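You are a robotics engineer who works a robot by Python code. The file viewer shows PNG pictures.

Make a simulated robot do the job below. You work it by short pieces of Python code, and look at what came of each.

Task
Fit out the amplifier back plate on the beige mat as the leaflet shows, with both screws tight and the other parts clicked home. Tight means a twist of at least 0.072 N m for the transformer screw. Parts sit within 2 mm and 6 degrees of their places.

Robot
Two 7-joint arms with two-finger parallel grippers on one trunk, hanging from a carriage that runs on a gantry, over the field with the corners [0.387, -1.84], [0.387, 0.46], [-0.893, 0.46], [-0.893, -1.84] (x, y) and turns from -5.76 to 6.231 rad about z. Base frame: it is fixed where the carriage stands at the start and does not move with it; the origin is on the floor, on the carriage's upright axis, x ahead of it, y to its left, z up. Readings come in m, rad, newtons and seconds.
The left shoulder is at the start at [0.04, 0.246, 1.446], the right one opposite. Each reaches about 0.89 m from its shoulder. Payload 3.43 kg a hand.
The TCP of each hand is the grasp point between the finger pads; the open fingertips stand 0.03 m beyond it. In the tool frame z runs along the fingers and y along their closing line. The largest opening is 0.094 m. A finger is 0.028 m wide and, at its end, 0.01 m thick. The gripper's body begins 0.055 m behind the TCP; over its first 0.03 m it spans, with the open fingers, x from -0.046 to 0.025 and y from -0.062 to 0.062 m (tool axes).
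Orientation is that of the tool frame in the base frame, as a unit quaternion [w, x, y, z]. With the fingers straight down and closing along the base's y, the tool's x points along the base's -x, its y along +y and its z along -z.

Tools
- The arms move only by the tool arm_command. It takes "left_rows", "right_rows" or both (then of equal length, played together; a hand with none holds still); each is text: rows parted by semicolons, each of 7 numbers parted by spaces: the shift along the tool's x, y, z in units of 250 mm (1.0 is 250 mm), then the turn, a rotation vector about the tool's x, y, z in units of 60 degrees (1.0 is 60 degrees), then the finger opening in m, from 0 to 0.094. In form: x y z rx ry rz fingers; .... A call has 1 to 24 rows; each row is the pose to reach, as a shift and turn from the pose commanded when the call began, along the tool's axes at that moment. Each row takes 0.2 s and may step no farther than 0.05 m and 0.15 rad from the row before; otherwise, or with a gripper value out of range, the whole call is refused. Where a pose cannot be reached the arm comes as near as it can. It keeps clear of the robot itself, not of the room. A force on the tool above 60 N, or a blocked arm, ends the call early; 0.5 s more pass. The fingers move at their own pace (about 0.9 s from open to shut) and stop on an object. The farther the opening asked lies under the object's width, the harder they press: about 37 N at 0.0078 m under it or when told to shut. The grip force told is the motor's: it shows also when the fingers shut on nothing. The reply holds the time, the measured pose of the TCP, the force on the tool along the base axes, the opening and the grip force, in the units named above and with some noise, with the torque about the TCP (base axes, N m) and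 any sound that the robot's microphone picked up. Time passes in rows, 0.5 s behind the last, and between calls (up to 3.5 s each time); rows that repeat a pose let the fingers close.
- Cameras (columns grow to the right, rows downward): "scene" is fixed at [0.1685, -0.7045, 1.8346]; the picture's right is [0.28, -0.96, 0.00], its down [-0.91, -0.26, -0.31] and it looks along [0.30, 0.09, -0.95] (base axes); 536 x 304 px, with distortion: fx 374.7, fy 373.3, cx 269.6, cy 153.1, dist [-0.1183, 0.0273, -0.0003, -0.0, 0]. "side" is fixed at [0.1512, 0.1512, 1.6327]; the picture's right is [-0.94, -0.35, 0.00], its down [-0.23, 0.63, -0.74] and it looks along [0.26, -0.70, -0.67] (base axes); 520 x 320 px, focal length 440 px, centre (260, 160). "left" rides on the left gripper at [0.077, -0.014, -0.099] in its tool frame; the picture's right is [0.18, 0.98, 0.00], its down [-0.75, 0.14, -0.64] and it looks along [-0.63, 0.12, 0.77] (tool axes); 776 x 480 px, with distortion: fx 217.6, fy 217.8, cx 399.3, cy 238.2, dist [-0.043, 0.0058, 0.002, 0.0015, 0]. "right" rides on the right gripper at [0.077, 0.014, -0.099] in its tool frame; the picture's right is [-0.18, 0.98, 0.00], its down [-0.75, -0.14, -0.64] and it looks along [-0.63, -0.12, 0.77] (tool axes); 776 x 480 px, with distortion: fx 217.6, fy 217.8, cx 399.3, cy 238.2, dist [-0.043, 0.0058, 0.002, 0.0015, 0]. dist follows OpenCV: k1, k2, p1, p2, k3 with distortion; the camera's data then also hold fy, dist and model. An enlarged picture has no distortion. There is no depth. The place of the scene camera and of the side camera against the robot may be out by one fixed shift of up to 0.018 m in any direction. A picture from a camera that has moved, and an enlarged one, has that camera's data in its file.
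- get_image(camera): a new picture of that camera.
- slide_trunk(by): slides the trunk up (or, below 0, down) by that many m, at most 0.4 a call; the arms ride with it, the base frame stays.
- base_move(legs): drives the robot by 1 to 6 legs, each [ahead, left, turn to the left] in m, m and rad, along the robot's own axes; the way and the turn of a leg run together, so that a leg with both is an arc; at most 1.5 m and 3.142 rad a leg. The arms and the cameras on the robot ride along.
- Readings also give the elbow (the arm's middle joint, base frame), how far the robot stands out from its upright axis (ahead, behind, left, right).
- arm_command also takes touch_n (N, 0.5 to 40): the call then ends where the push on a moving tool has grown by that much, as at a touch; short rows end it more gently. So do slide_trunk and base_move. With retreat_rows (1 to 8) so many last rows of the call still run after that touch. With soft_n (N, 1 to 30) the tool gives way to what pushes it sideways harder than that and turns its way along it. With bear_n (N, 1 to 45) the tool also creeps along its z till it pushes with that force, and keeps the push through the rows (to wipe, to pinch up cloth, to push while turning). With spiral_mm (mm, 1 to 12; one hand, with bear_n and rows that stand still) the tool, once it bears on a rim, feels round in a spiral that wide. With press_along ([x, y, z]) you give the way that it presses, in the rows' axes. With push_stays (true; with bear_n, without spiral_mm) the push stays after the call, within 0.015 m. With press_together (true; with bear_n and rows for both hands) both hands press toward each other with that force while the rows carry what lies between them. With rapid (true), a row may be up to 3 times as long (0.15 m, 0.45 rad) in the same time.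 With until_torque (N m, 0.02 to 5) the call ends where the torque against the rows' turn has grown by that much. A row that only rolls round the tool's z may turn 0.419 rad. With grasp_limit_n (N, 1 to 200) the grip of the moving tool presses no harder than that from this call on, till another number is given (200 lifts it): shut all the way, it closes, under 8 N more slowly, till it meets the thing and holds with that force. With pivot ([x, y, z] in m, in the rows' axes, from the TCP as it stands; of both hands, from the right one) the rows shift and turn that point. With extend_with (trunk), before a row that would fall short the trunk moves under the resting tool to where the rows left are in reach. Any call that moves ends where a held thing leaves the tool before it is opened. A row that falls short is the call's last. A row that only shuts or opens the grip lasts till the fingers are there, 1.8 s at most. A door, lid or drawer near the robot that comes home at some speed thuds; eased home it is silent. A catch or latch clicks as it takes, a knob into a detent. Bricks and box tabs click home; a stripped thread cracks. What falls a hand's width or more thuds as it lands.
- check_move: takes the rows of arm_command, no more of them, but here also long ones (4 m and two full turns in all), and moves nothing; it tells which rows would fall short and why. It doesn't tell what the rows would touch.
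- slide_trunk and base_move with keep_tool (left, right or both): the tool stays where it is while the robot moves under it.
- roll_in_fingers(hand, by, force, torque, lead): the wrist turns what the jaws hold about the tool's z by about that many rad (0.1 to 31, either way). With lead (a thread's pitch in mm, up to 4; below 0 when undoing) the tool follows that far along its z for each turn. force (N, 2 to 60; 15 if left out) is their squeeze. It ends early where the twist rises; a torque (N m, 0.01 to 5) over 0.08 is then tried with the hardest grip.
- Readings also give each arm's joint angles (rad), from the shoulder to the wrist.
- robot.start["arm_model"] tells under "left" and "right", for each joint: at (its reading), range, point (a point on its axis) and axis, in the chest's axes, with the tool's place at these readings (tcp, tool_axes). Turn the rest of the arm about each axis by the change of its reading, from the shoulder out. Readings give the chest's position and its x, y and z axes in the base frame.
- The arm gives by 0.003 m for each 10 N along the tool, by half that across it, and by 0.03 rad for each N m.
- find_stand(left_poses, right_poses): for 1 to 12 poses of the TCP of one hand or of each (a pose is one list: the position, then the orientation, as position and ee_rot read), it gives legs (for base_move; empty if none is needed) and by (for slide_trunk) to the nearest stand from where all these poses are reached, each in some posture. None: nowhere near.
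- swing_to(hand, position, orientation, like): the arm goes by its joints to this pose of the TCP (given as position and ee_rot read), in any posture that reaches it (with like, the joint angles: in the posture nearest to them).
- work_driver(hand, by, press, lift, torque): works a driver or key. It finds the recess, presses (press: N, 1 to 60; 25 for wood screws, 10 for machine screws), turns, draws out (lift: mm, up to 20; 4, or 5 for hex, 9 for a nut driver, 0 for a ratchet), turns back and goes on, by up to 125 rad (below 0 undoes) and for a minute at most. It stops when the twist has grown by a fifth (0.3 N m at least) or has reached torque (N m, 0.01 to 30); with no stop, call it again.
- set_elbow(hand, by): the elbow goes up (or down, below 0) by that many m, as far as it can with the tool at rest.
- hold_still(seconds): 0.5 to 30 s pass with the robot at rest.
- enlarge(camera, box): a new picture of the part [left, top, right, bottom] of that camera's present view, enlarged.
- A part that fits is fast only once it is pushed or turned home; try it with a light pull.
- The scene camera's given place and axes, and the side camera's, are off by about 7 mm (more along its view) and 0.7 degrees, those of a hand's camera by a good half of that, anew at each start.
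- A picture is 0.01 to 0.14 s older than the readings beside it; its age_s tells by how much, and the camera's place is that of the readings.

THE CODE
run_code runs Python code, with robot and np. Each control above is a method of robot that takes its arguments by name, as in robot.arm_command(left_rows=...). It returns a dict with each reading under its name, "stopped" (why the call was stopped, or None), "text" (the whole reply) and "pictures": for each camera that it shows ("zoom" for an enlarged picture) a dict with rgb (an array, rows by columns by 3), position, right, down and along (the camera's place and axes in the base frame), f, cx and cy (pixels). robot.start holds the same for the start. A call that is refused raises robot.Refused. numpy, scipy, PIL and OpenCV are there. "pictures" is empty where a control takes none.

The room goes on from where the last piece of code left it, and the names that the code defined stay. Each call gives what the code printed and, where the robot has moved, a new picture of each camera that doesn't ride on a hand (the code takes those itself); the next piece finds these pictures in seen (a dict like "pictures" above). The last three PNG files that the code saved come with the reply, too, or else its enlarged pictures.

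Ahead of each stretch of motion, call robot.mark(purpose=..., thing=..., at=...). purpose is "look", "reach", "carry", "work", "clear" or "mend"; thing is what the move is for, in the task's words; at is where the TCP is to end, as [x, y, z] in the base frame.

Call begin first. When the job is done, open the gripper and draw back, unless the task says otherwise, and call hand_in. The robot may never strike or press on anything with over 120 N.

Request:
begin()

```text
The code runs in /workdir/runs/start0.
time: 0.0
left_position: [0.4605, -0.0529, 1.0791]
left_ee_rot: [0.0, 0.0, 1.0, 0.0]
left_wrist_force: [-1.4, 0.4, -0.8]
left_wrist_torque: [0.03, -0.02, -0.01]
left_grip_width: 0.0939
left_grip_force: 0.0
left_joint angles: [0.429, -0.182, -0.723, 1.529, 0.379, -1.995, 0.38]
left_elbow: [0.1961, 0.164, 1.1552]
right_position: [0.274, -0.4161, 1.0282]
right_ee_rot: [-0.001, -0.002, 1.0, -0.001]
right_wrist_force: [0.2, -0.2, 0.0]
right_wrist_torque: [0.0, 0.0, -0.02]
right_grip_width: 0.094
right_grip_force: 0.0
right_joint angles: [-0.822, 1.876, 0.058, 2.196, -0.791, -0.241, 2.236]
right_elbow: [0.139, -0.568, 1.4941]
trunk travel left (down, up): [-0.679, 0.102]
robot x, y, heading: [0.0012, 0.0034, -0.003]
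stands out: [0.51, 0.094, 0.313, 0.65]
chest position: [-0.0001, 0.0001, 1.4464]
chest axes: [[1.0, 0.0, 0.0], [0.0, 1.0, 0.0], [0.0, 0.0, 1.0]]
at 0 s; pictures: scene, side
```

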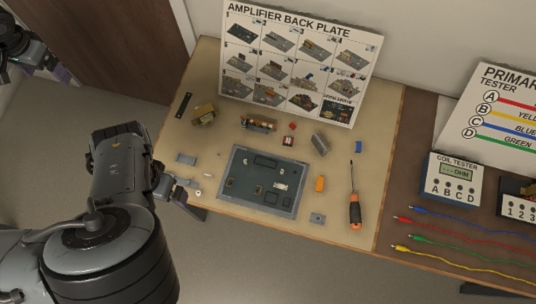

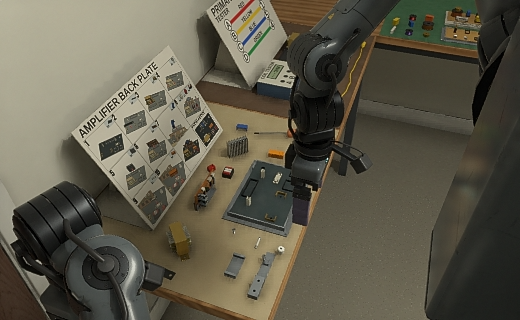

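```python
from PIL import Image
print(robot.start.keys())
print(robot.start['arm_model'])
for k,v in robot.start['pictures'].items(): print(k,{a:b for a,b in v.items() if a!='rgb'})
def save(p,name):
    Image.fromarray(np.asarray(p['rgb']).astype(np.uint8)).save(name)
r=robot.enlarge(camera='scene',box=[210,0,390,135]); z1=r['pictures']['zoom']; save(z1,'a.png'); print(r['text'], z1['rgb'].shape)
r=robot.enlarge(camera='scene',box=[160,90,390,240]); z2=r['pictures']['zoom']; save(z2,'b.png')
r=robot.enlarge(camera='side',box=[150,110,330,310]); z3=r['pictures']['zoom']; save(z3,'c.png')
```

```text
dict_keys(['stopped', 'text', 'time', 'left_position', 'left_ee_rot', 'left_wrist_force', 'left_wrist_torque', 'left_grip_width', 'left_grip_force', 'left_joint angles', 'left_elbow', 'right_position', 'right_ee_rot', 'right_wrist_force', 'right_wrist_torque', 'right_grip_width', 'right_grip_force', 'right_joint angles', 'right_elbow', 'trunk travel left (down, up)', 'robot x, y, heading', 'stands out', 'chest position', 'chest axes', 'pictures', 'arm_model'])
{'left': {'at': [0.42987, -0.18151, -0.72274, 1.52873, 0.37891, -1.99578, 0.38013], 'range': [[-1.15192, 2.96706], [-0.40143, 2.56563], [-2.56563, 2.56563], [0.03491, 2.51327], [-1.46608, 1.46608], [-2.00713, 2.00713], [-3.00197, 3.00197]], 'point': [[0.04, 0.1732, 0.0], [0.04, 0.2462, 0.0], [0.0817, 0.2278, -0.0909], [0.1986, 0.1647, -0.2897], [0.3942, -0.0263, -0.2098], [0.4603, -0.0527, -0.1776], [0.4603, -0.0527, -0.2326]], 'axis': [[0.0, -1.0, 0.0], [0.909, 0.0, 0.4167], [-0.4099, 0.1806, 0.8941], [-0.6577, -0.7376, -0.1525], [-0.3829, 0.153, 0.911], [-0.3711, -0.9286, 0.0], [-0.0001, 0.0, 1.0]], 'slides': [False, False, False, False, False, False, False], 'tcp': [0.4603, -0.0527, -0.3676], 'tool_axes': [[-1.0, 0.0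, -0.0001], [0.0, 1.0, 0.0], [0.0001, 0.0, -1.0]]}, 'right': {'at': [-0.82135, 1.8764, 0.05794, 2.19632, -0.79116, -0.24155, 2.23646], 'range': [[-1.15192, 2.96706], [-0.40143, 2.56563], [-2.56563, 2.56563], [0.03491, 2.51327], [-1.46608, 1.46608], [-2.00713, 2.00713], [-3.00197, 3.00197]], 'point': [[0.04, -0.1732, 0.0], [0.04, -0.2462, 0.0], [0.0624, -0.3431, 0.0209], [0.1372, -0.5687, 0.0478], [0.2847, -0.4305, -0.1527], [0.2732, -0.4158, -0.2286], [0.2732, -0.4157, -0.2836]], 'axis': [[0.0, -1.0, 0.0], [-0.6812, 0.0, 0.7321], [0.2203, -0.9537, 0.205], [0.6575, 0.3004, 0.691], [0.6005, -0.7629, -0.2398], [0.7859, 0.6183, 0.0008], [0.0003, 0.0009, -1.0]], 'slides': [False, False, False, False, False, False, False], 'tcp': [0.2733, -0.4156, -0.4186], 'tool_axes': [[-1.0, -0.0009, -0.0003], [-0.0009, 1.0, 0.0009], [0.0003, 0.0009, -1.0]]}}
scene {'position': array([ 0.1685, -0.7045,  1.8346]), 'right': array([ 0.2759, -0.9612,  0.    ]), 'down': array([-0.9134, -0.2622, -0.3114]), 'along': array([ 0.2993,  0.0859, -0.9503]), 'f': 374.7, 'cx': 269.6, 'cy': 153.1, 'fy': 373.3, 'dist': array([-0.1183,  0.0273, -0.0003, -0.    ,  0.    ]), 'model': 'radial', 'age_s': 0.072}
right {'position': array([ 0.197, -0.402,  1.128]), 'right': array([1.823e-01, 9.833e-01, 5.000e-04]), 'down': array([ 0.7542, -0.1402,  0.6414]), 'along': array([ 0.6308, -0.1165, -0.7672]), 'f': 217.6, 'cx': 399.3, 'cy': 238.2, 'fy': 217.8, 'dist': array([-0.043 ,  0.0058,  0.002 ,  0.0015,  0.    ]), 'model': 'radial', 'age_s': 0.031}
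left {'position': array([ 0.3824, -0.0682,  1.177 ]), 'right': array([-0.1839,  0.9829, -0.001 ]), 'down': array([0.7535, 0.1416, 0.642 ]), 'along': array([ 0.6311,  0.1173, -0.7668]), 'f': 217.6, 'cx': 399.3, 'cy': 238.2, 'fy': 217.8, 'dist': array([-0.043 ,  0.0058,  0.002 ,  0.0015,  0.    ]), 'model': 'radial', 'age_s': 0.027}
side {'position': array([0.1512, 0.1512, 1.6327]), 'right': array([-0.9371, -0.349 ,  0.    ]), 'down': array([-0.2331,  0.626 , -0.7442]), 'along': array([ 0.2597, -0.6974, -0.668 ]), 'f': 439.6, 'cx': 260.0, 'cy': 160.0, 'age_s': 0.064}
2.18 times; it has an f, cx and cy of its own (306, 536, 3)
at 0 s; pictures: a.png, b.png, c.png
```

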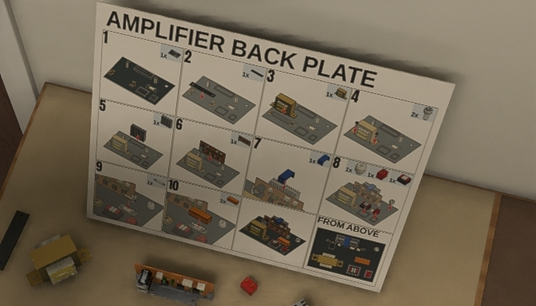

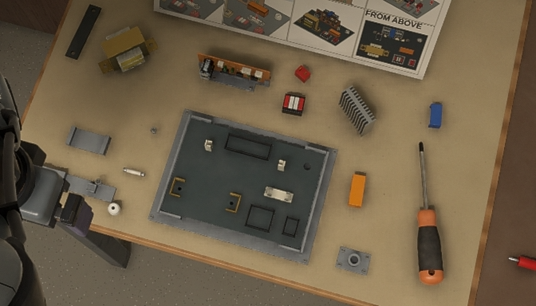

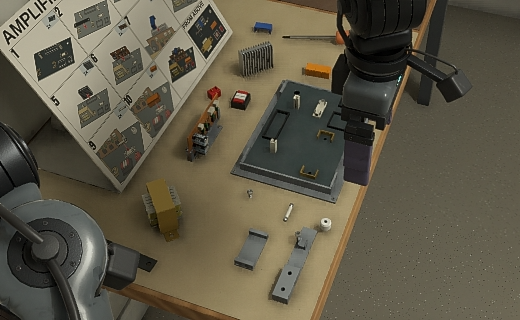

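```python
import cv2
def zoom(cam,cx,cy,w=None,h=None):
    W,H={'scene':(536,304),'side':(520,320),'left':(776,480),'right':(776,480)}[cam]
    if w is None: w=W/6
    if h is None: h=w*H/W
    l=max(0,min(W-w,cx-w/2)); t=max(0,min(H-h,cy-h/2))
    r=robot.enlarge(camera=cam,box=[int(round(l)),int(round(t)),int(round(l+w)),int(round(t+h))])
    return r['pictures']['zoom']
def tile(ps,name,cols=2,s=1.0):
    ims=[np.asarray(p['rgb'] if isinstance(p,dict) else p).astype(np.uint8) for p in ps]
    if s!=1: ims=[cv2.resize(i,None,fx=s,fy=s,interpolation=cv2.INTER_CUBIC) for i in ims]
    h=max(i.shape[0] for i in ims); w=max(i.shape[1] for i in ims)
    rows=(len(ims)+cols-1)//cols
    o=np.zeros((rows*h,cols*w,3),np.uint8)
    for k,i in enumerate(ims): o[(k//cols)*h:(k//cols)*h+i.shape[0],(k%cols)*w:(k%cols)*w+i.shape[1]]=i
    Image.fromarray(o).save(name)
a=zoom('scene',264,35);b=zoom('scene',338,50)
tile([a,b],'a.png',1,2)
a=zoom('scene',261,64);b=zoom('scene',330,78)
tile([a,b],'b.png',1,2)
a=zoom('scene',256,90);b=zoom('scene',322,104)
tile([a,b],'c.png',1,2)
print({a:b for a,b in b.items() if a!='rgb'})
```

```text
{'position': array([ 0.1685, -0.7045,  1.8346]), 'right': array([ 0.2759, -0.9612,  0.    ]), 'down': array([-0.9134, -0.2622, -0.3114]), 'along': array([ 0.2993,  0.0859, -0.9503]), 'f': 2201.9, 'cx': -43.7, 'cy': 445.4, 'age_s': 0.072}
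at 0 s; pictures: a.png, b.png, c.png
```

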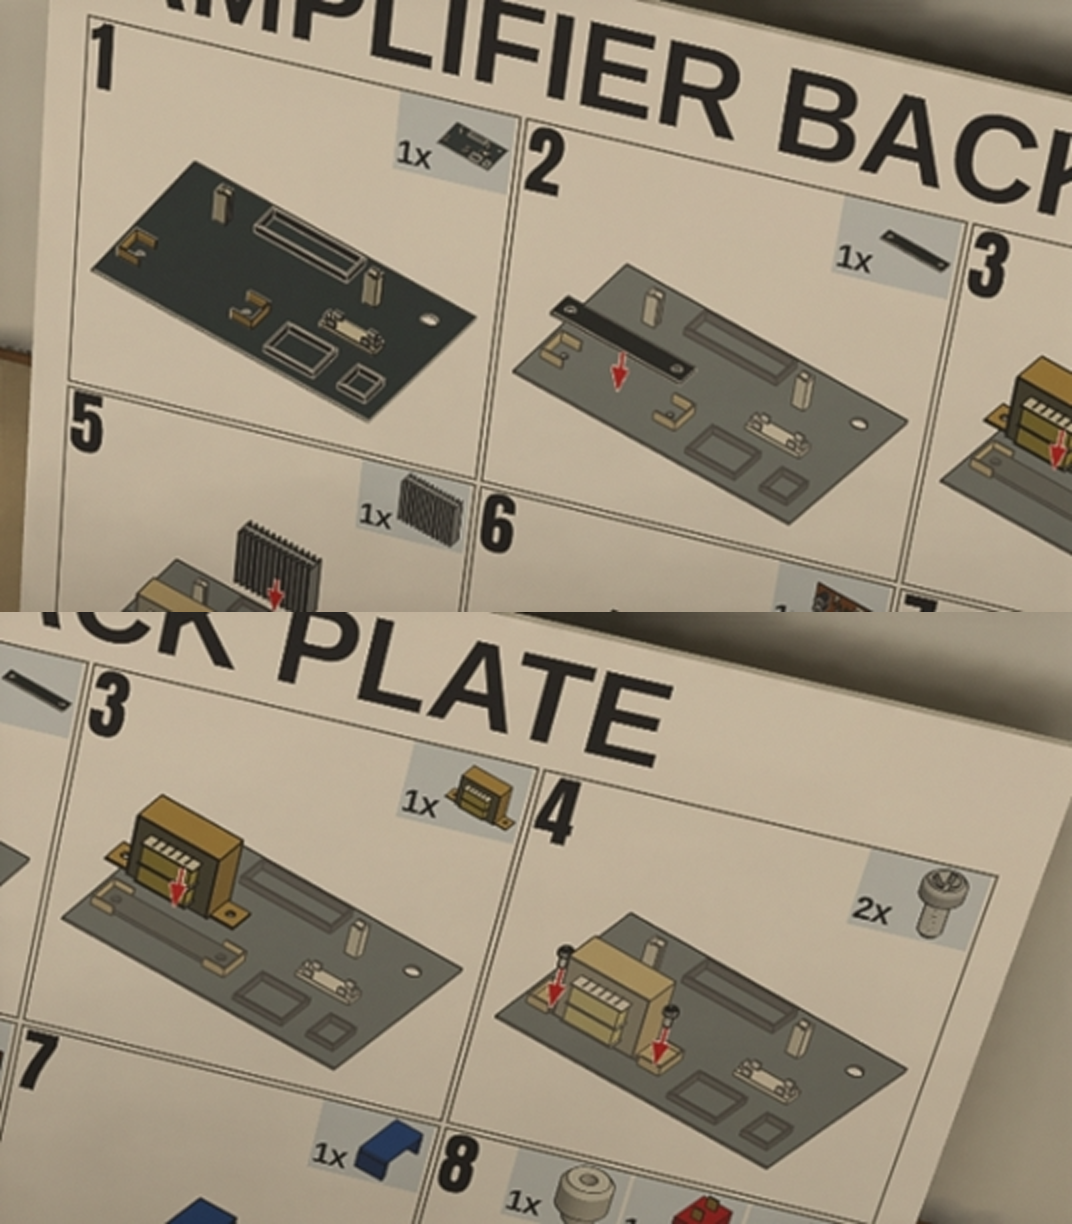

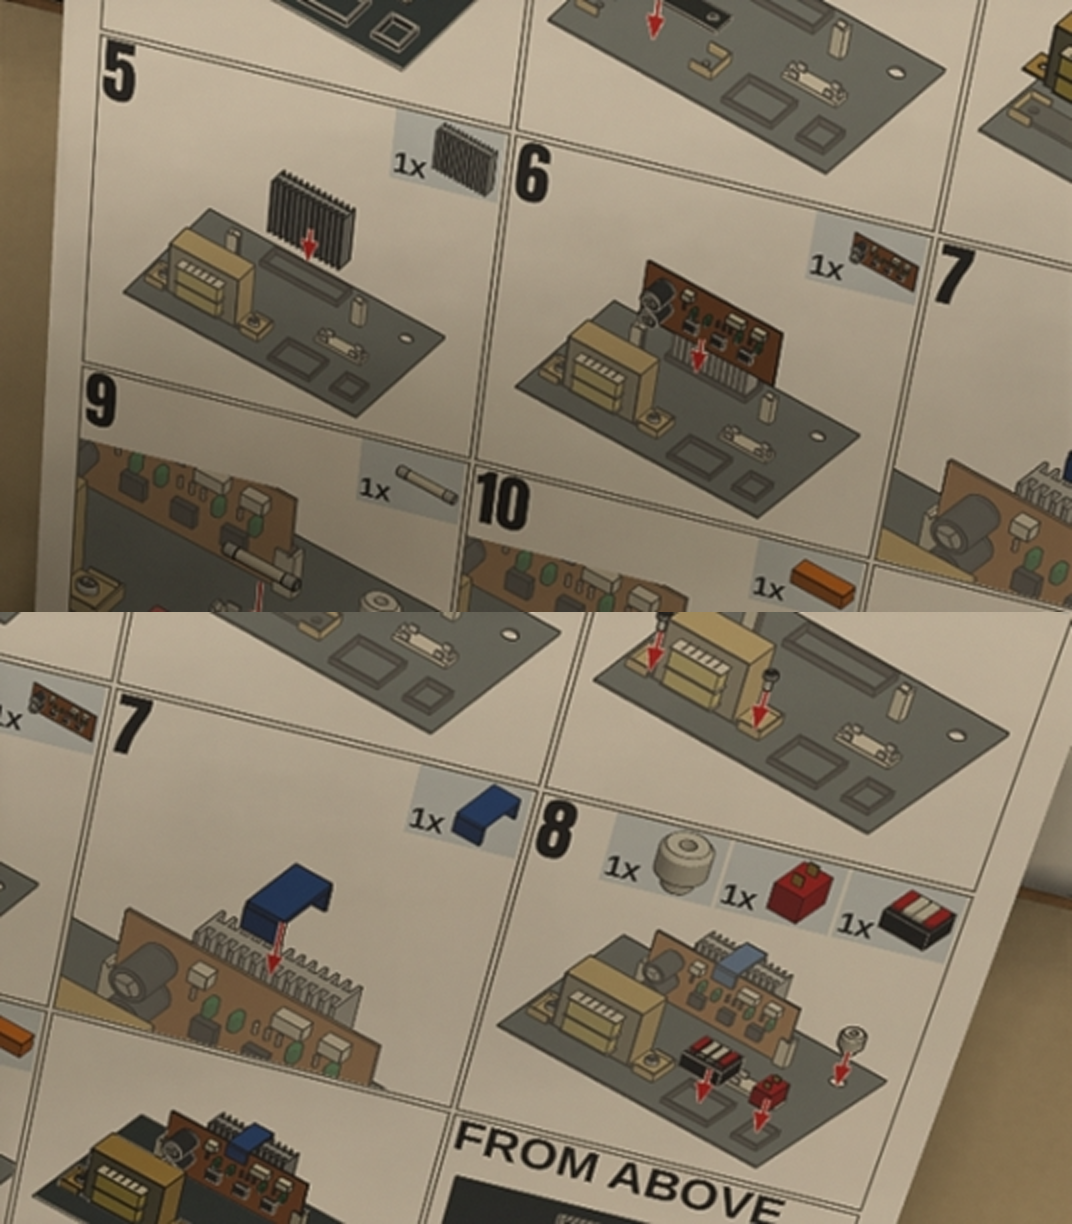

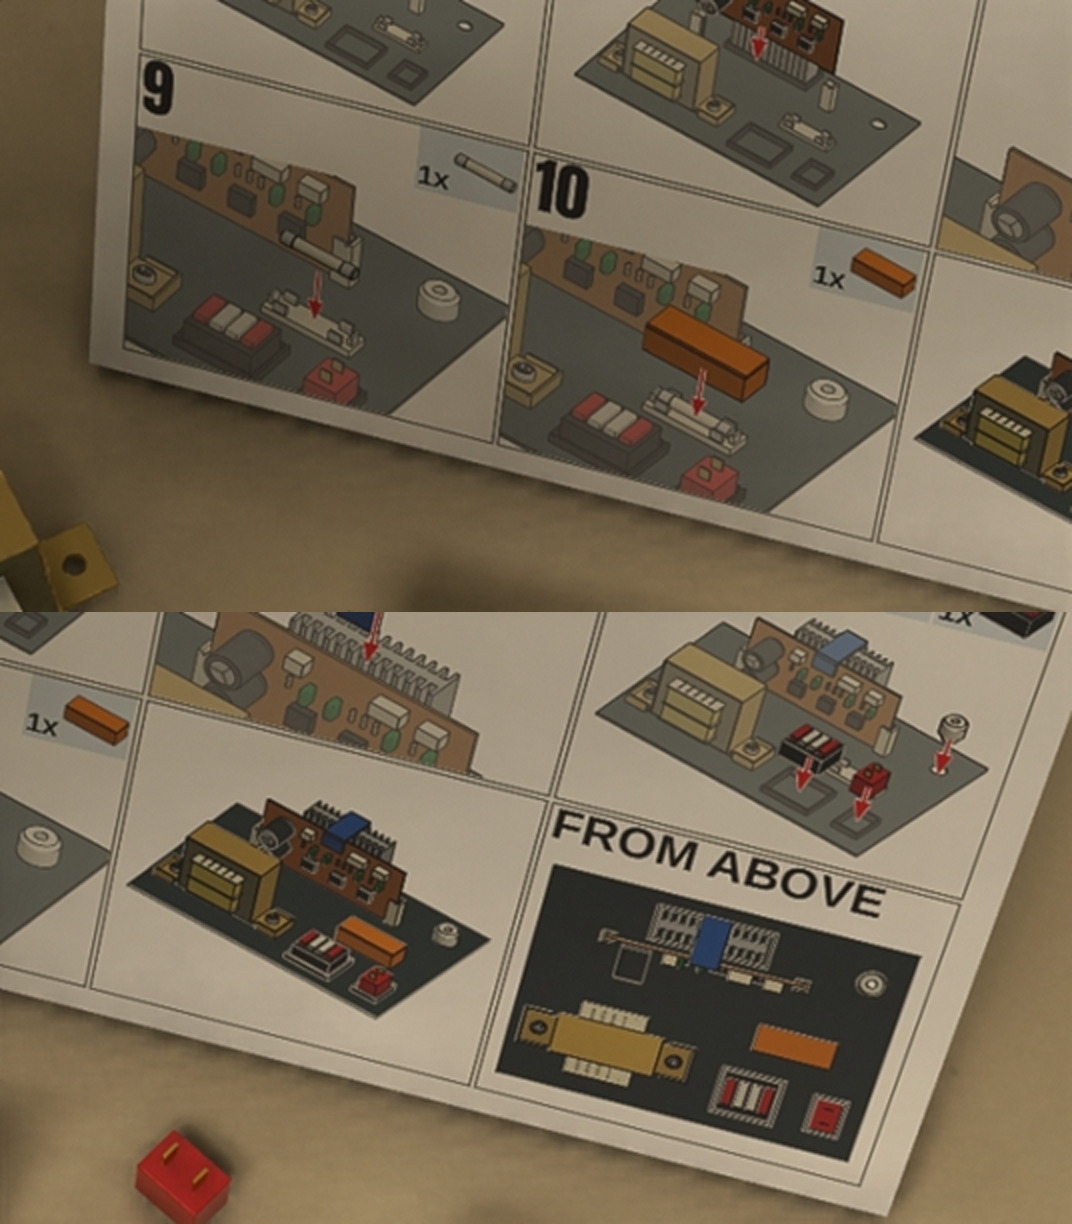

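```python
S={}
S['tr']=zoom('scene',205,112);S['left']=zoom('scene',200,175)
tile([S['tr'],S['left']],'a.png',1,2)
S['pcb']=zoom('scene',272,128);S['hs']=zoom('scene',335,148)
tile([S['pcb'],S['hs']],'b.png',1,2)
S['drv']=zoom('scene',335,186);S['drv2']=zoom('scene',335,212)
tile([S['drv'],S['drv2']],'c.png',1,2)
```

```text
at 0 s; pictures: a.png, b.png, c.png
```

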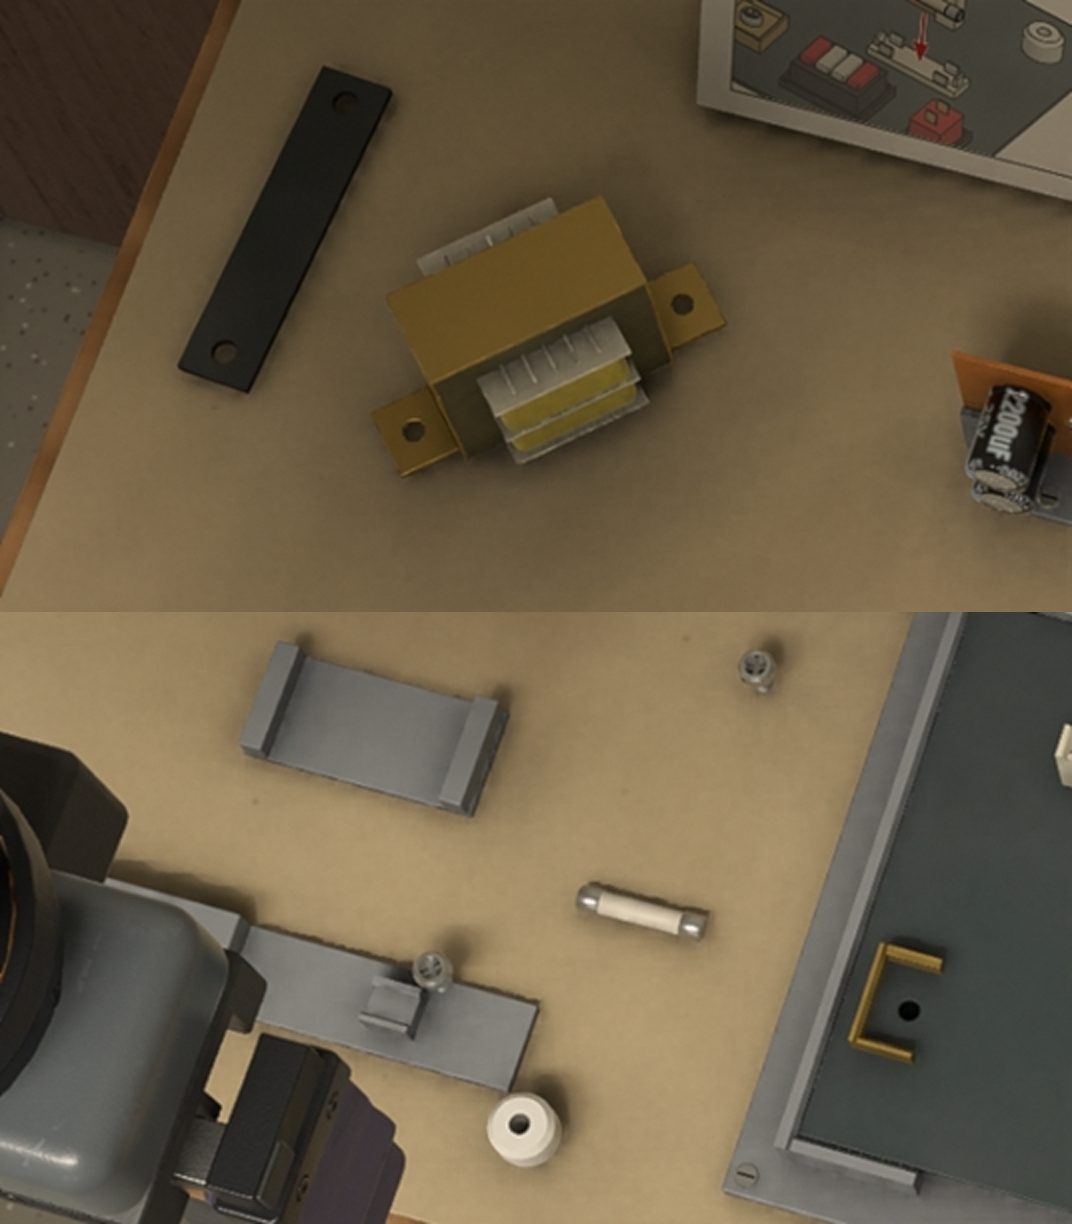

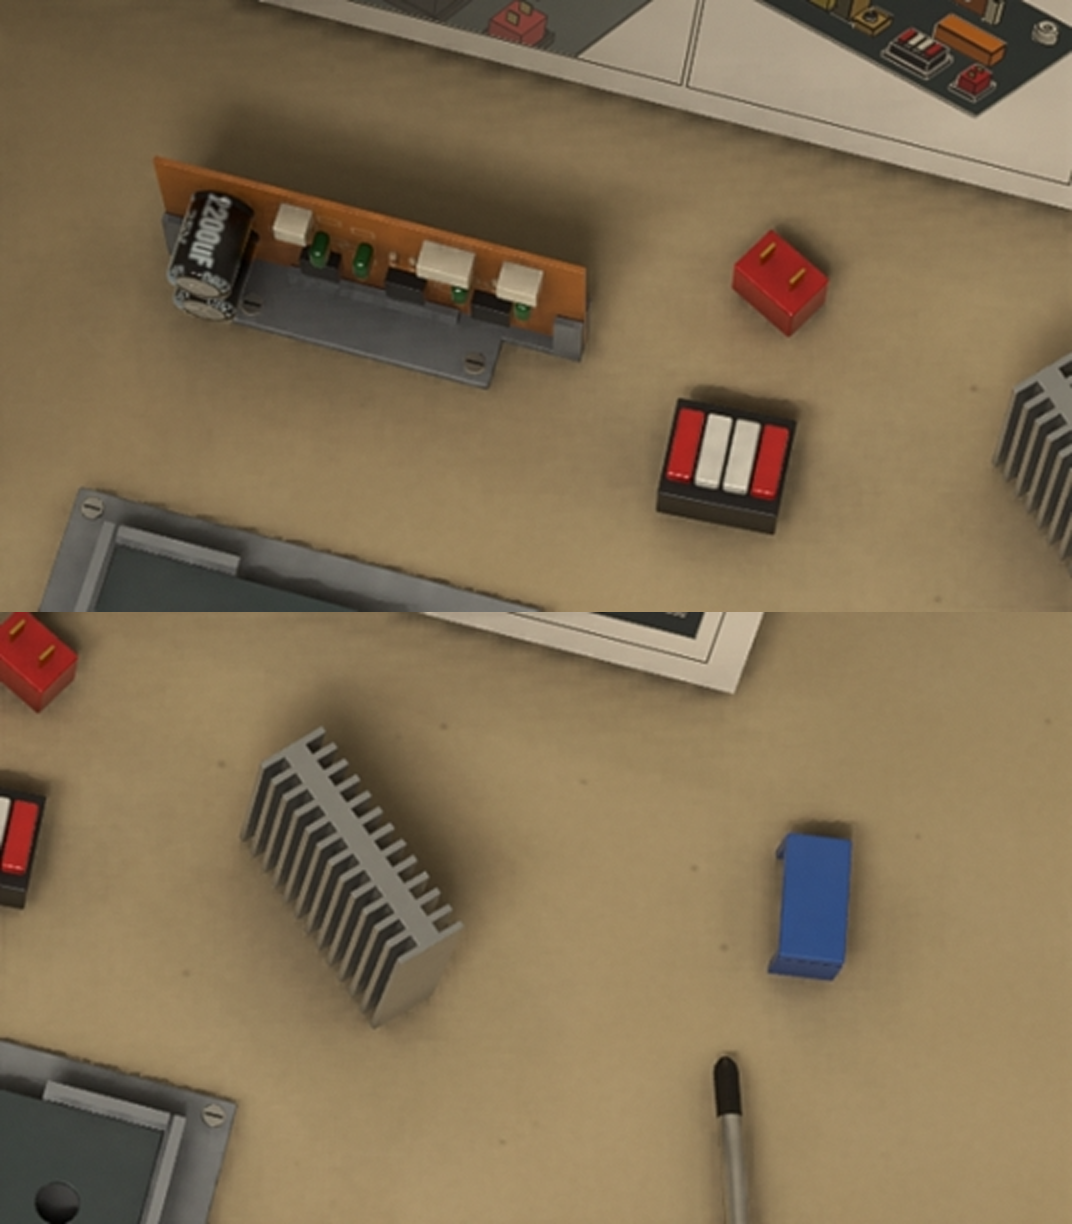

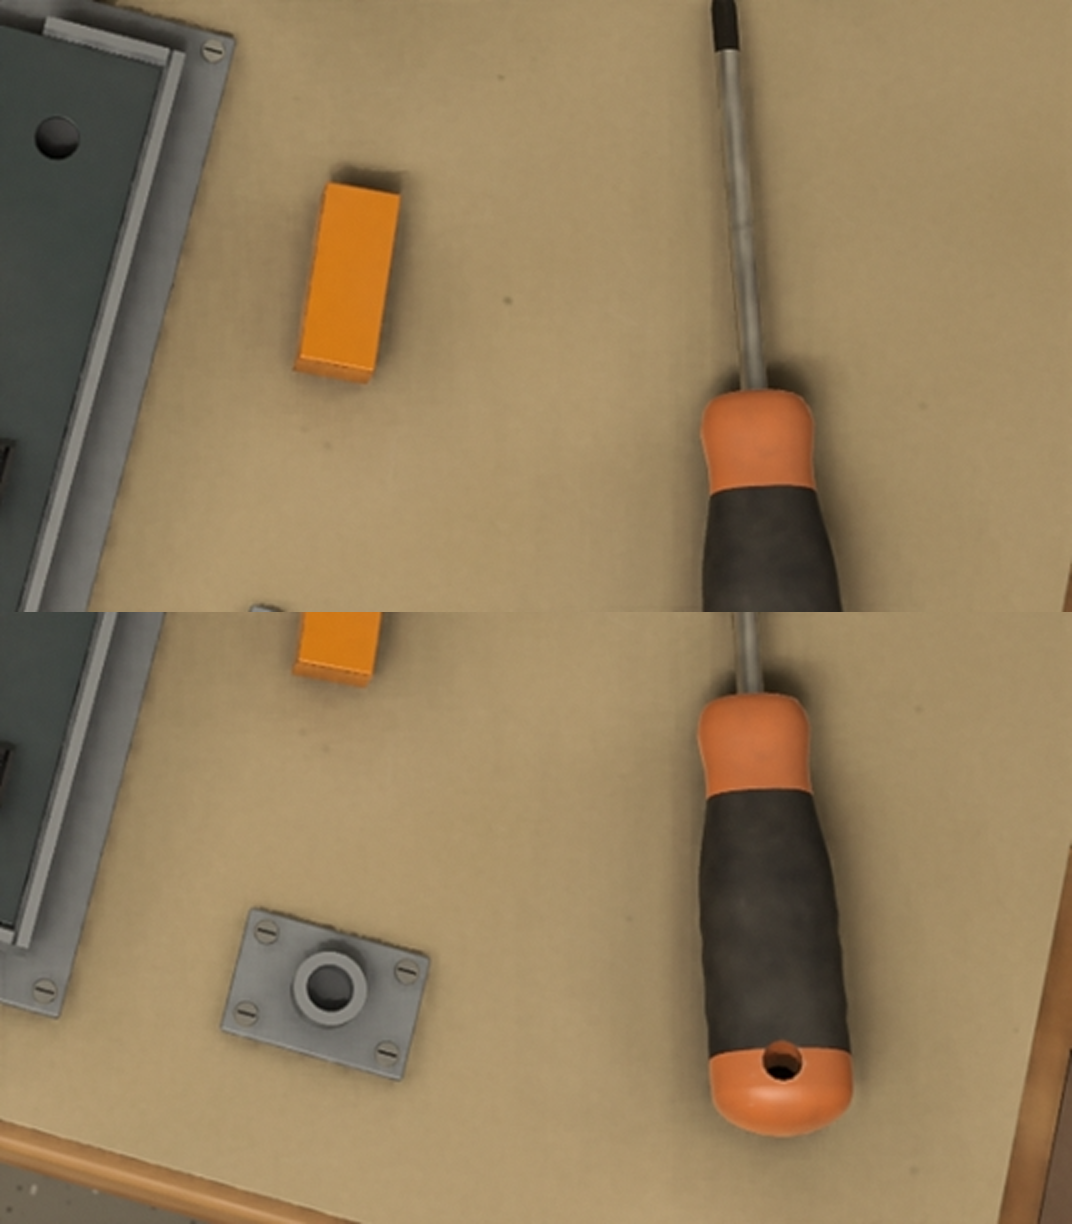

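```python
S['p1']=zoom('scene',264,168);S['p2']=zoom('scene',260,196)
tile([S['p1'],S['p2']],'a.png',1,2)
D={}
D['a']=zoom('side',252,272);D['b']=zoom('side',252,232)
tile([D['a'],D['b']],'b.png',1,2)
D['c']=zoom('side',258,205);D['d']=zoom('side',265,170)
tile([D['c'],D['d']],'c.png',1,2)
```

```text
at 0 s; pictures: a.png, b.png, c.png
```

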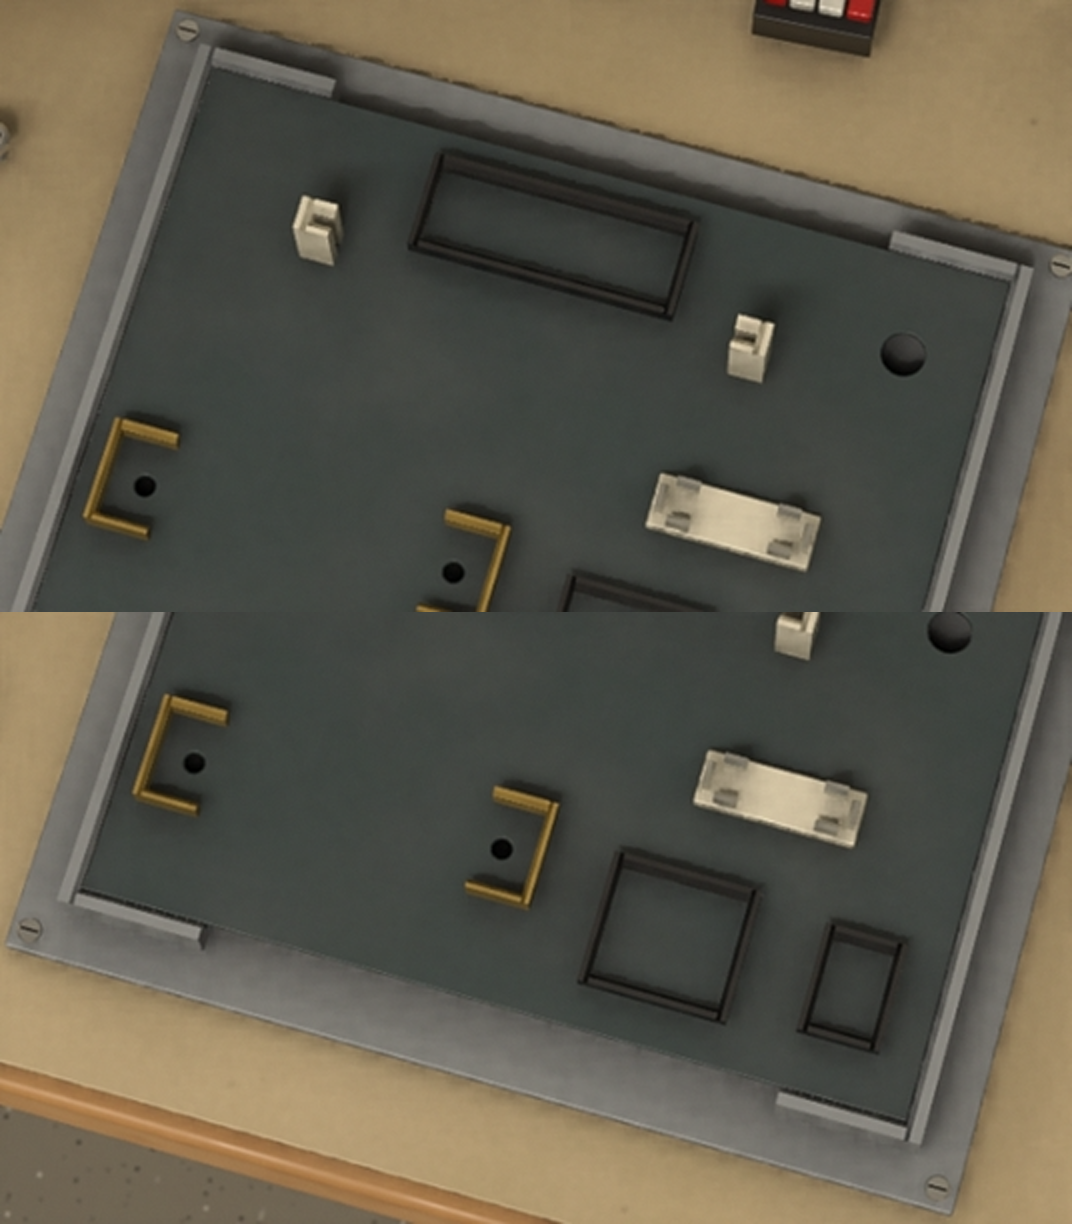

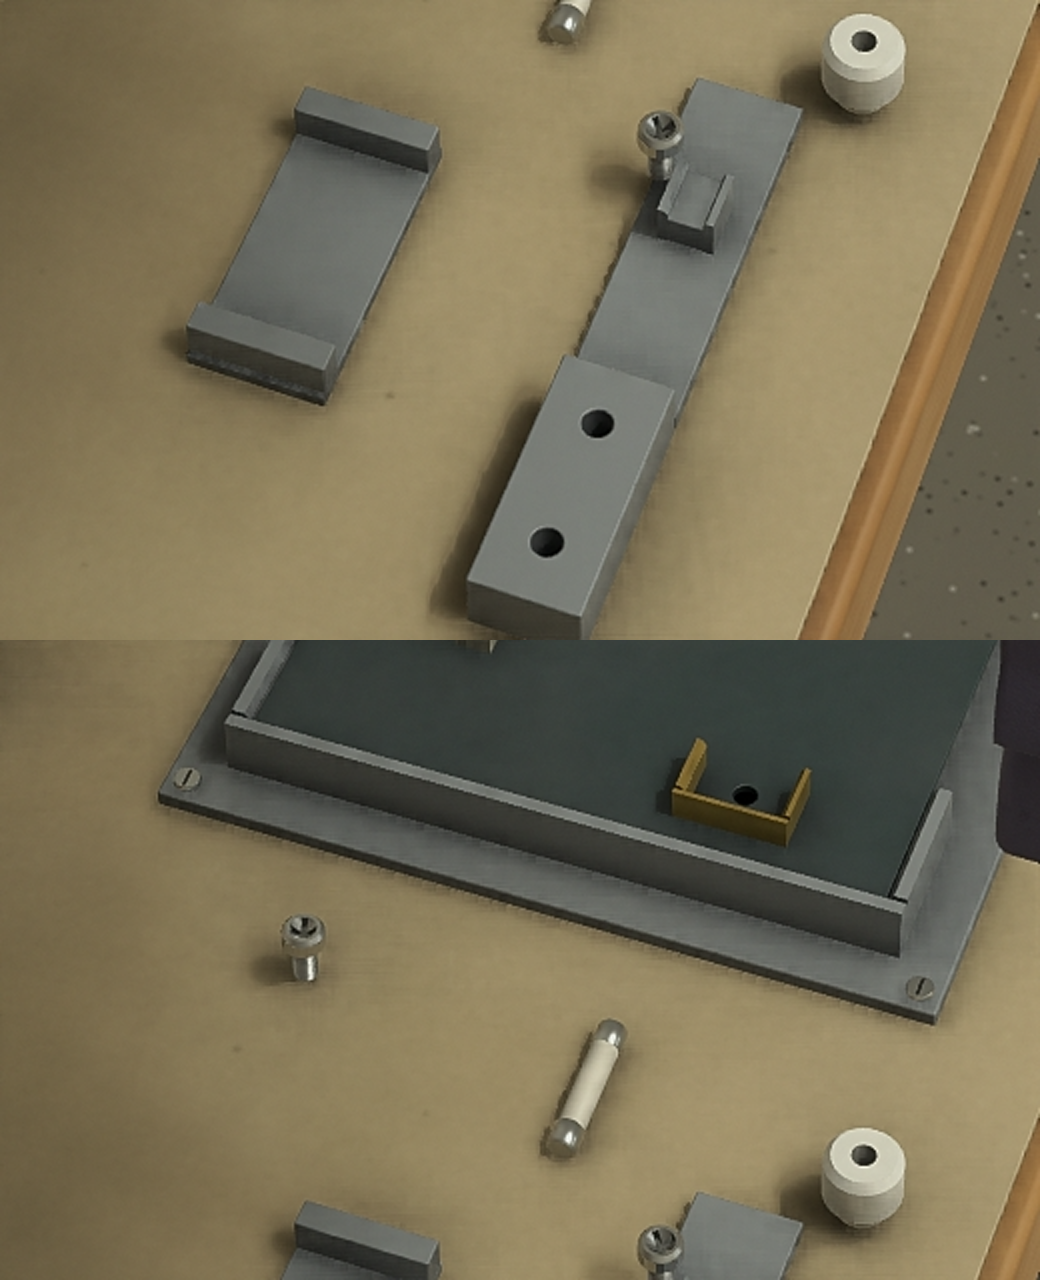

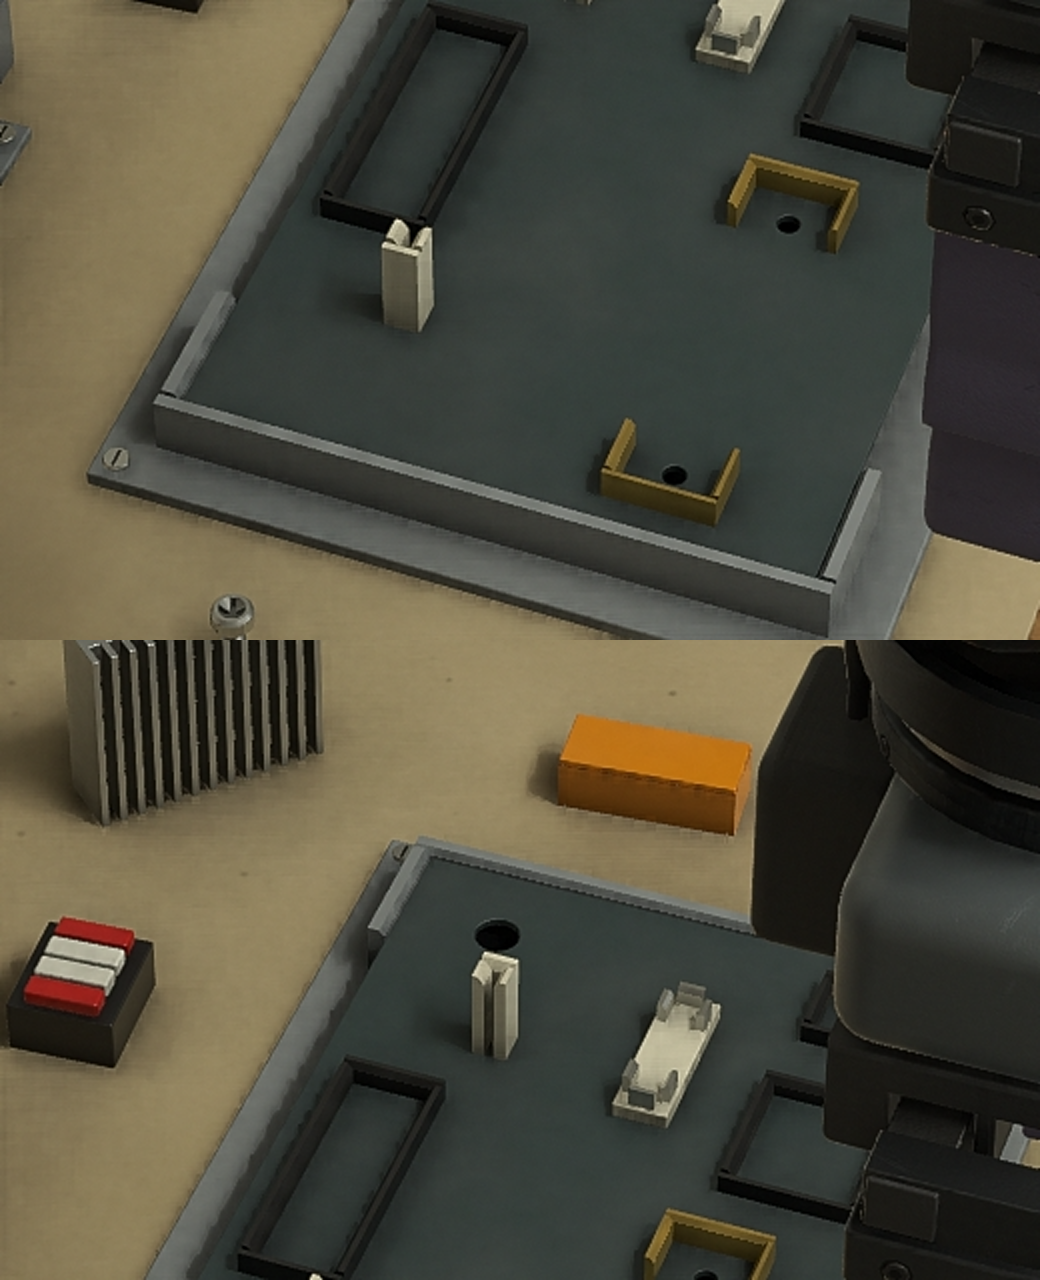

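```python
R0=robot.get_image(camera='right')['pictures']['right'];L0=robot.get_image(camera='left')['pictures']['left']
tile([R0,L0],'a.png',1,1.5)
D['e']=zoom('side',195,240);D['f']=zoom('side',212,187)
tile([D['e'],D['f']],'b.png',1,2)
D['g']=zoom('side',258,143);D['h']=zoom('side',182,275)
tile([D['g'],D['h']],'c.png',1,2)
```

```text
at 0 s; pictures: a.png, b.png, c.png
```

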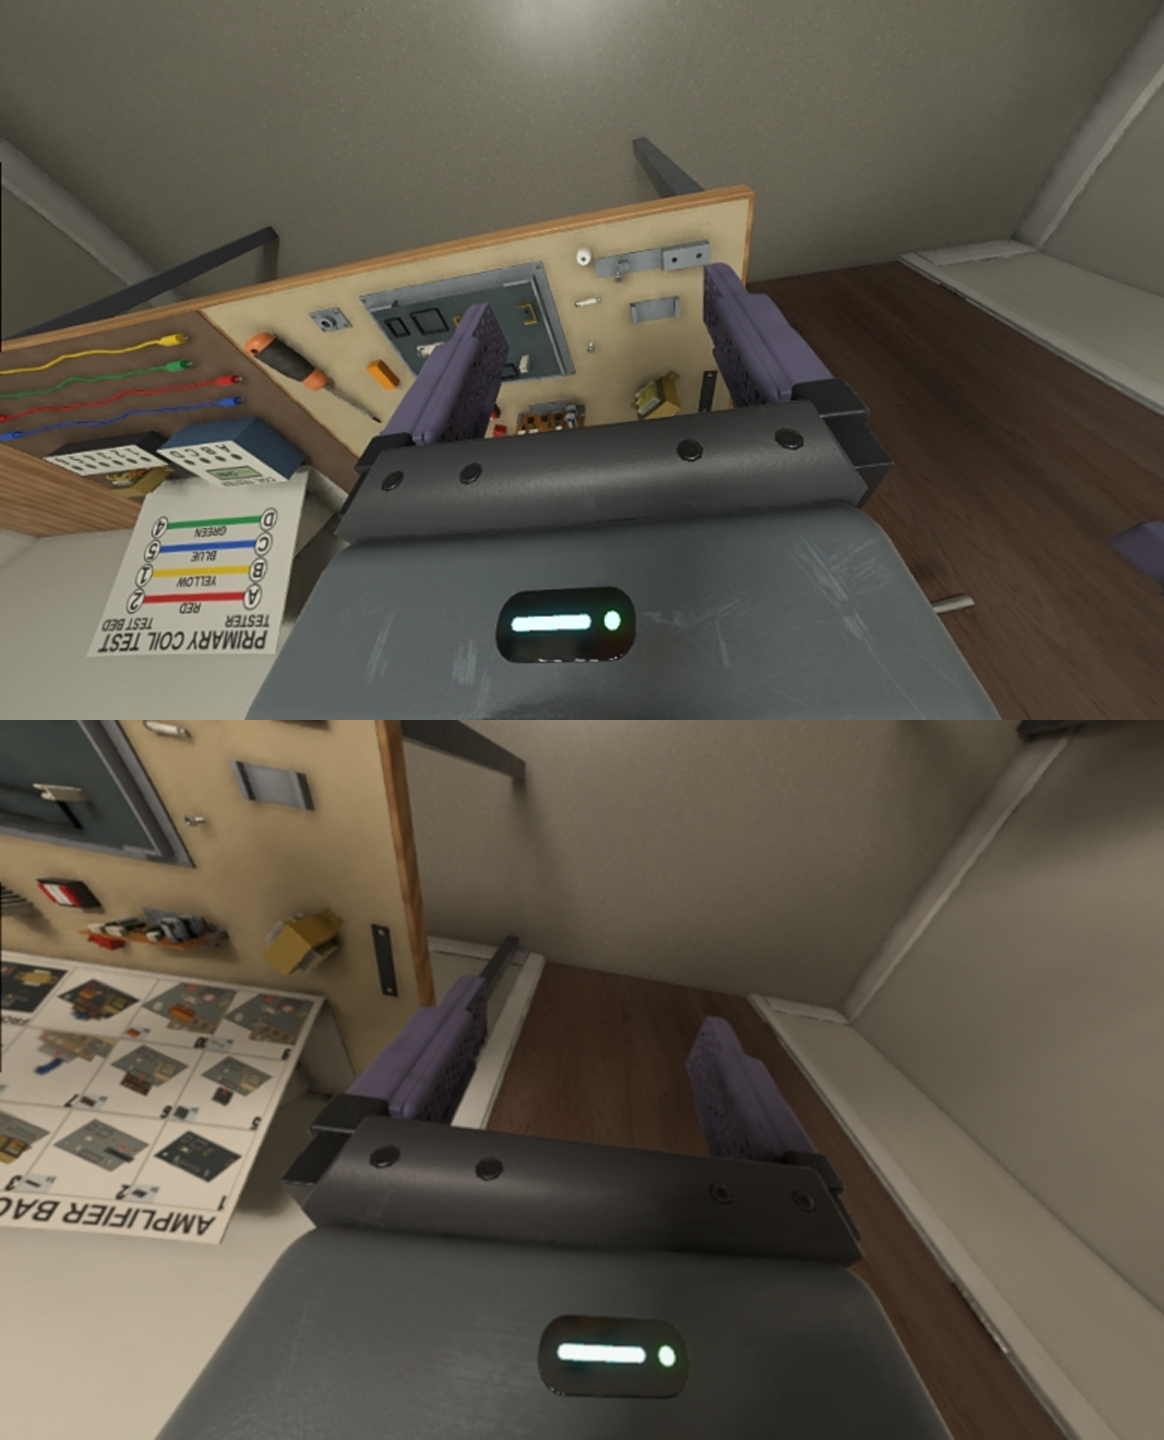

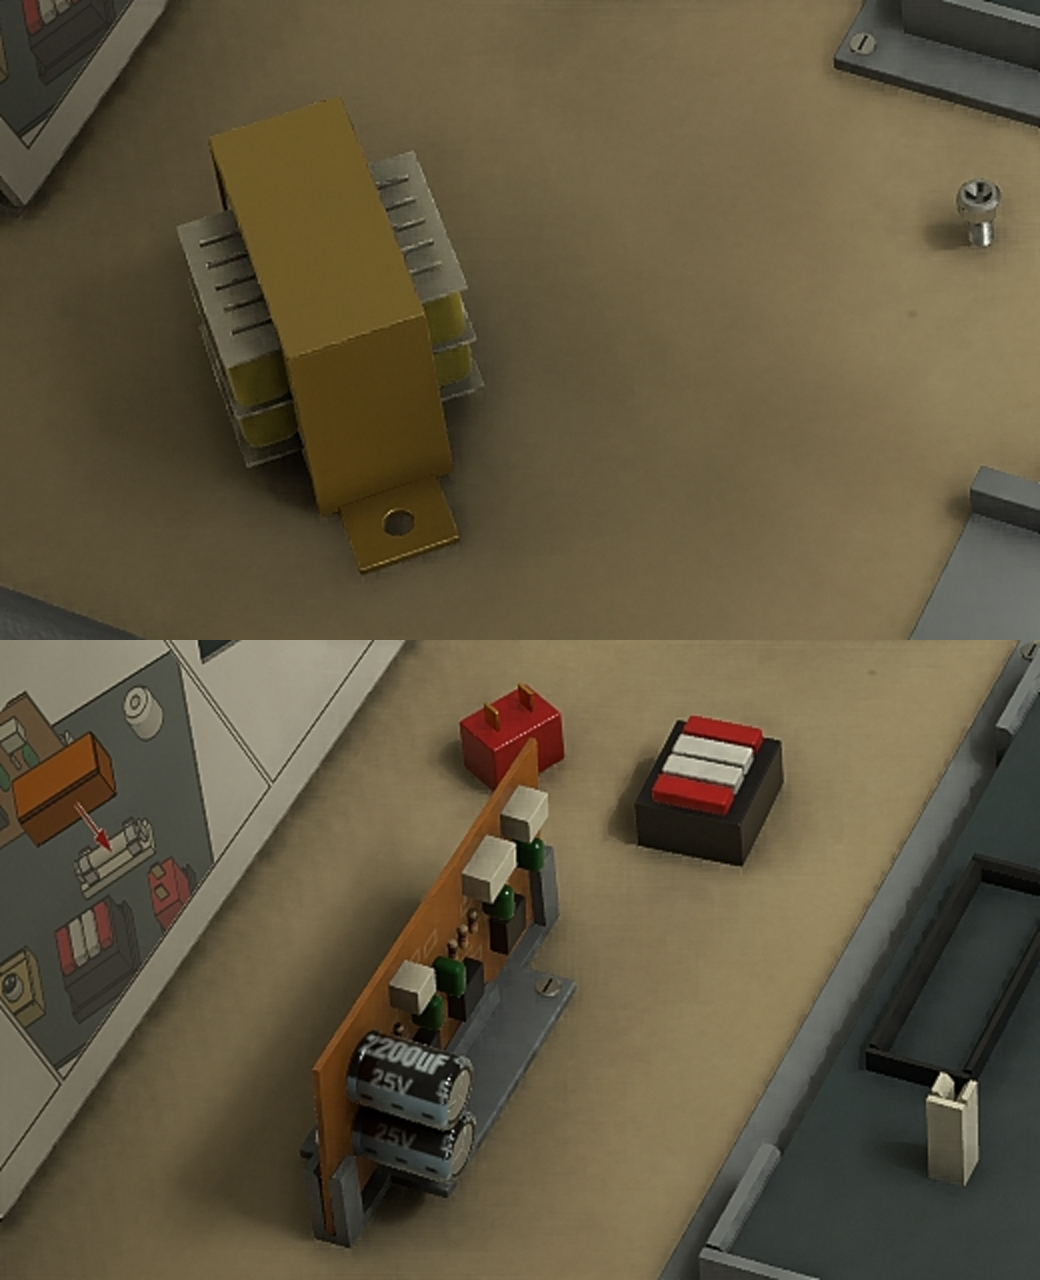

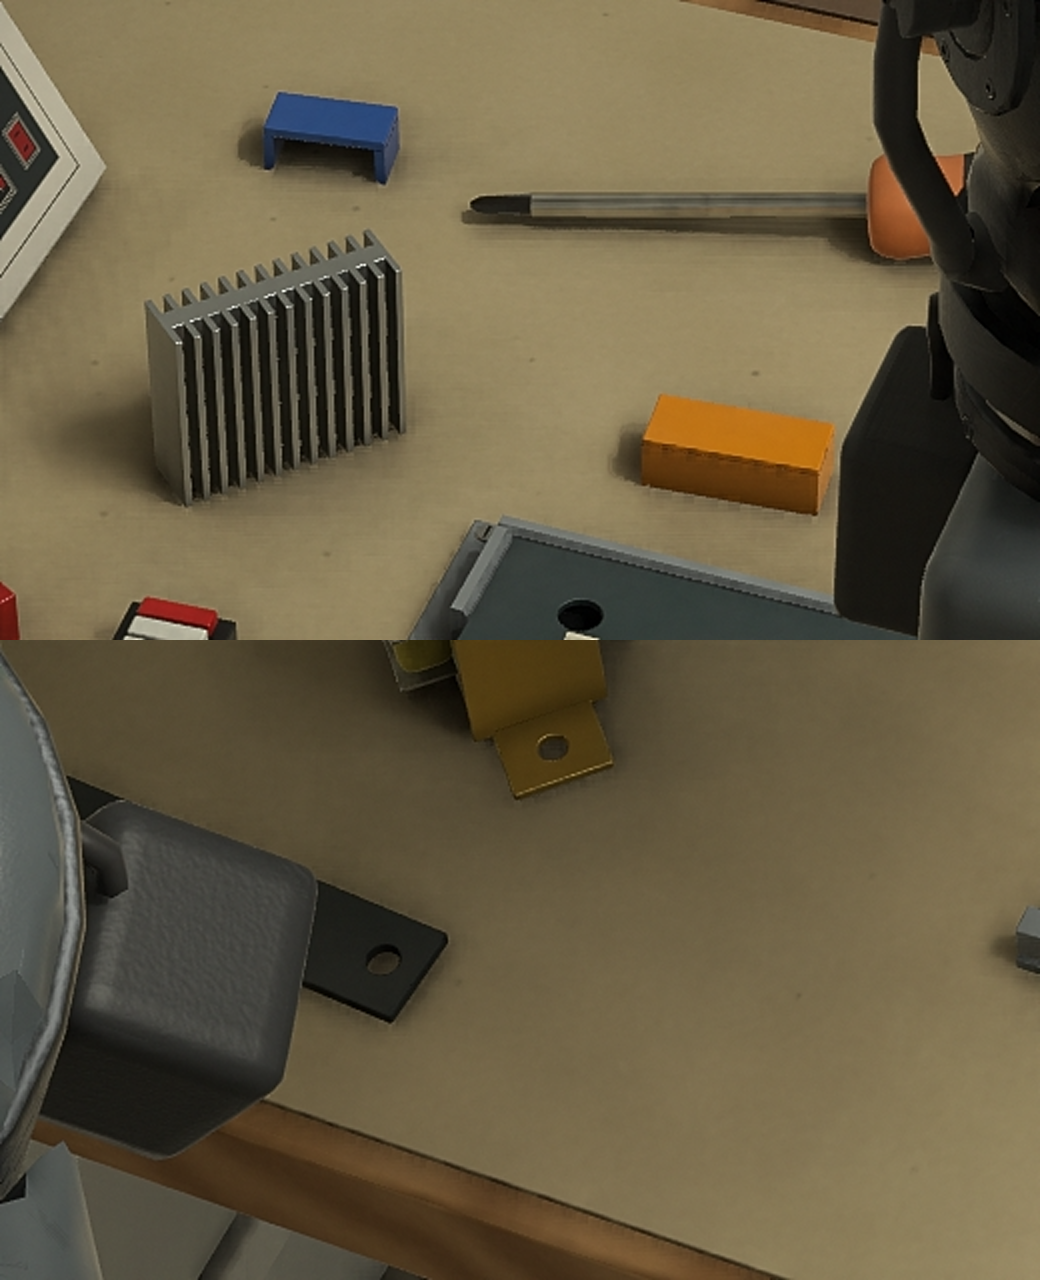

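```python
RZ={}
RZ['a']=zoom('right',415,190);RZ['b']=zoom('right',415,250)
tile([RZ['a'],RZ['b']],'a.png',1,1.5)
RZ['c']=zoom('right',300,205);RZ['d']=zoom('right',225,240)
tile([RZ['c'],RZ['d']],'b.png',1,1.5)
LZ={}
LZ['a']=zoom('left',220,155);LZ['b']=zoom('left',110,60,w=200)
tile([LZ['a'],LZ['b']],'c.png',1,1.5)
for k,v in RZ.items(): print({a:b for a,b in v.items() if a!='rgb'},v['rgb'].shape)
r=robot.get_image(camera='right');print(r.keys(),r['text'])
print(robot.start['right_position'],robot.start['right_ee_rot'])
```

```text
{'position': array([ 0.197, -0.402,  1.128]), 'right': array([1.823e-01, 9.833e-01, 5.000e-04]), 'down': array([ 0.7542, -0.1402,  0.6414]), 'along': array([ 0.6308, -0.1165, -0.7672]), 'f': 1282.7, 'cx': 294.3, 'cy': 528.4, 'age_s': 0.031} (481, 776, 3)
{'position': array([ 0.197, -0.402,  1.128]), 'right': array([1.823e-01, 9.833e-01, 5.000e-04]), 'down': array([ 0.7542, -0.1402,  0.6414]), 'along': array([ 0.6308, -0.1165, -0.7672]), 'f': 1291.5, 'cx': 294.2, 'cy': 170.3, 'age_s': 0.031} (481, 776, 3)
{'position': array([ 0.197, -0.402,  1.128]), 'right': array([1.823e-01, 9.833e-01, 5.000e-04]), 'down': array([ 0.7542, -0.1402,  0.6414]), 'along': array([ 0.6308, -0.1165, -0.7672]), 'f': 1245.0, 'cx': 972.6, 'cy': 438.2, 'age_s': 0.031} (481, 776, 3)
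{'position': array([ 0.197, -0.402,  1.128]), 'right': array([1.823e-01, 9.833e-01, 5.000e-04]), 'down': array([ 0.7542, -0.1402,  0.6414]), 'along': array([ 0.6308, -0.1165, -0.7672]), 'f': 1186.4, 'cx': 1379.7, 'cy': 233.7, 'age_s': 0.031} (481, 776, 3)
dict_keys(['stopped', 'text', 'taken', 'pictures']) taken
[0.274, -0.4161, 1.0282] [-0.001, -0.002, 1.0, -0.001]
at 0 s; pictures: a.png, b.png, c.png
```

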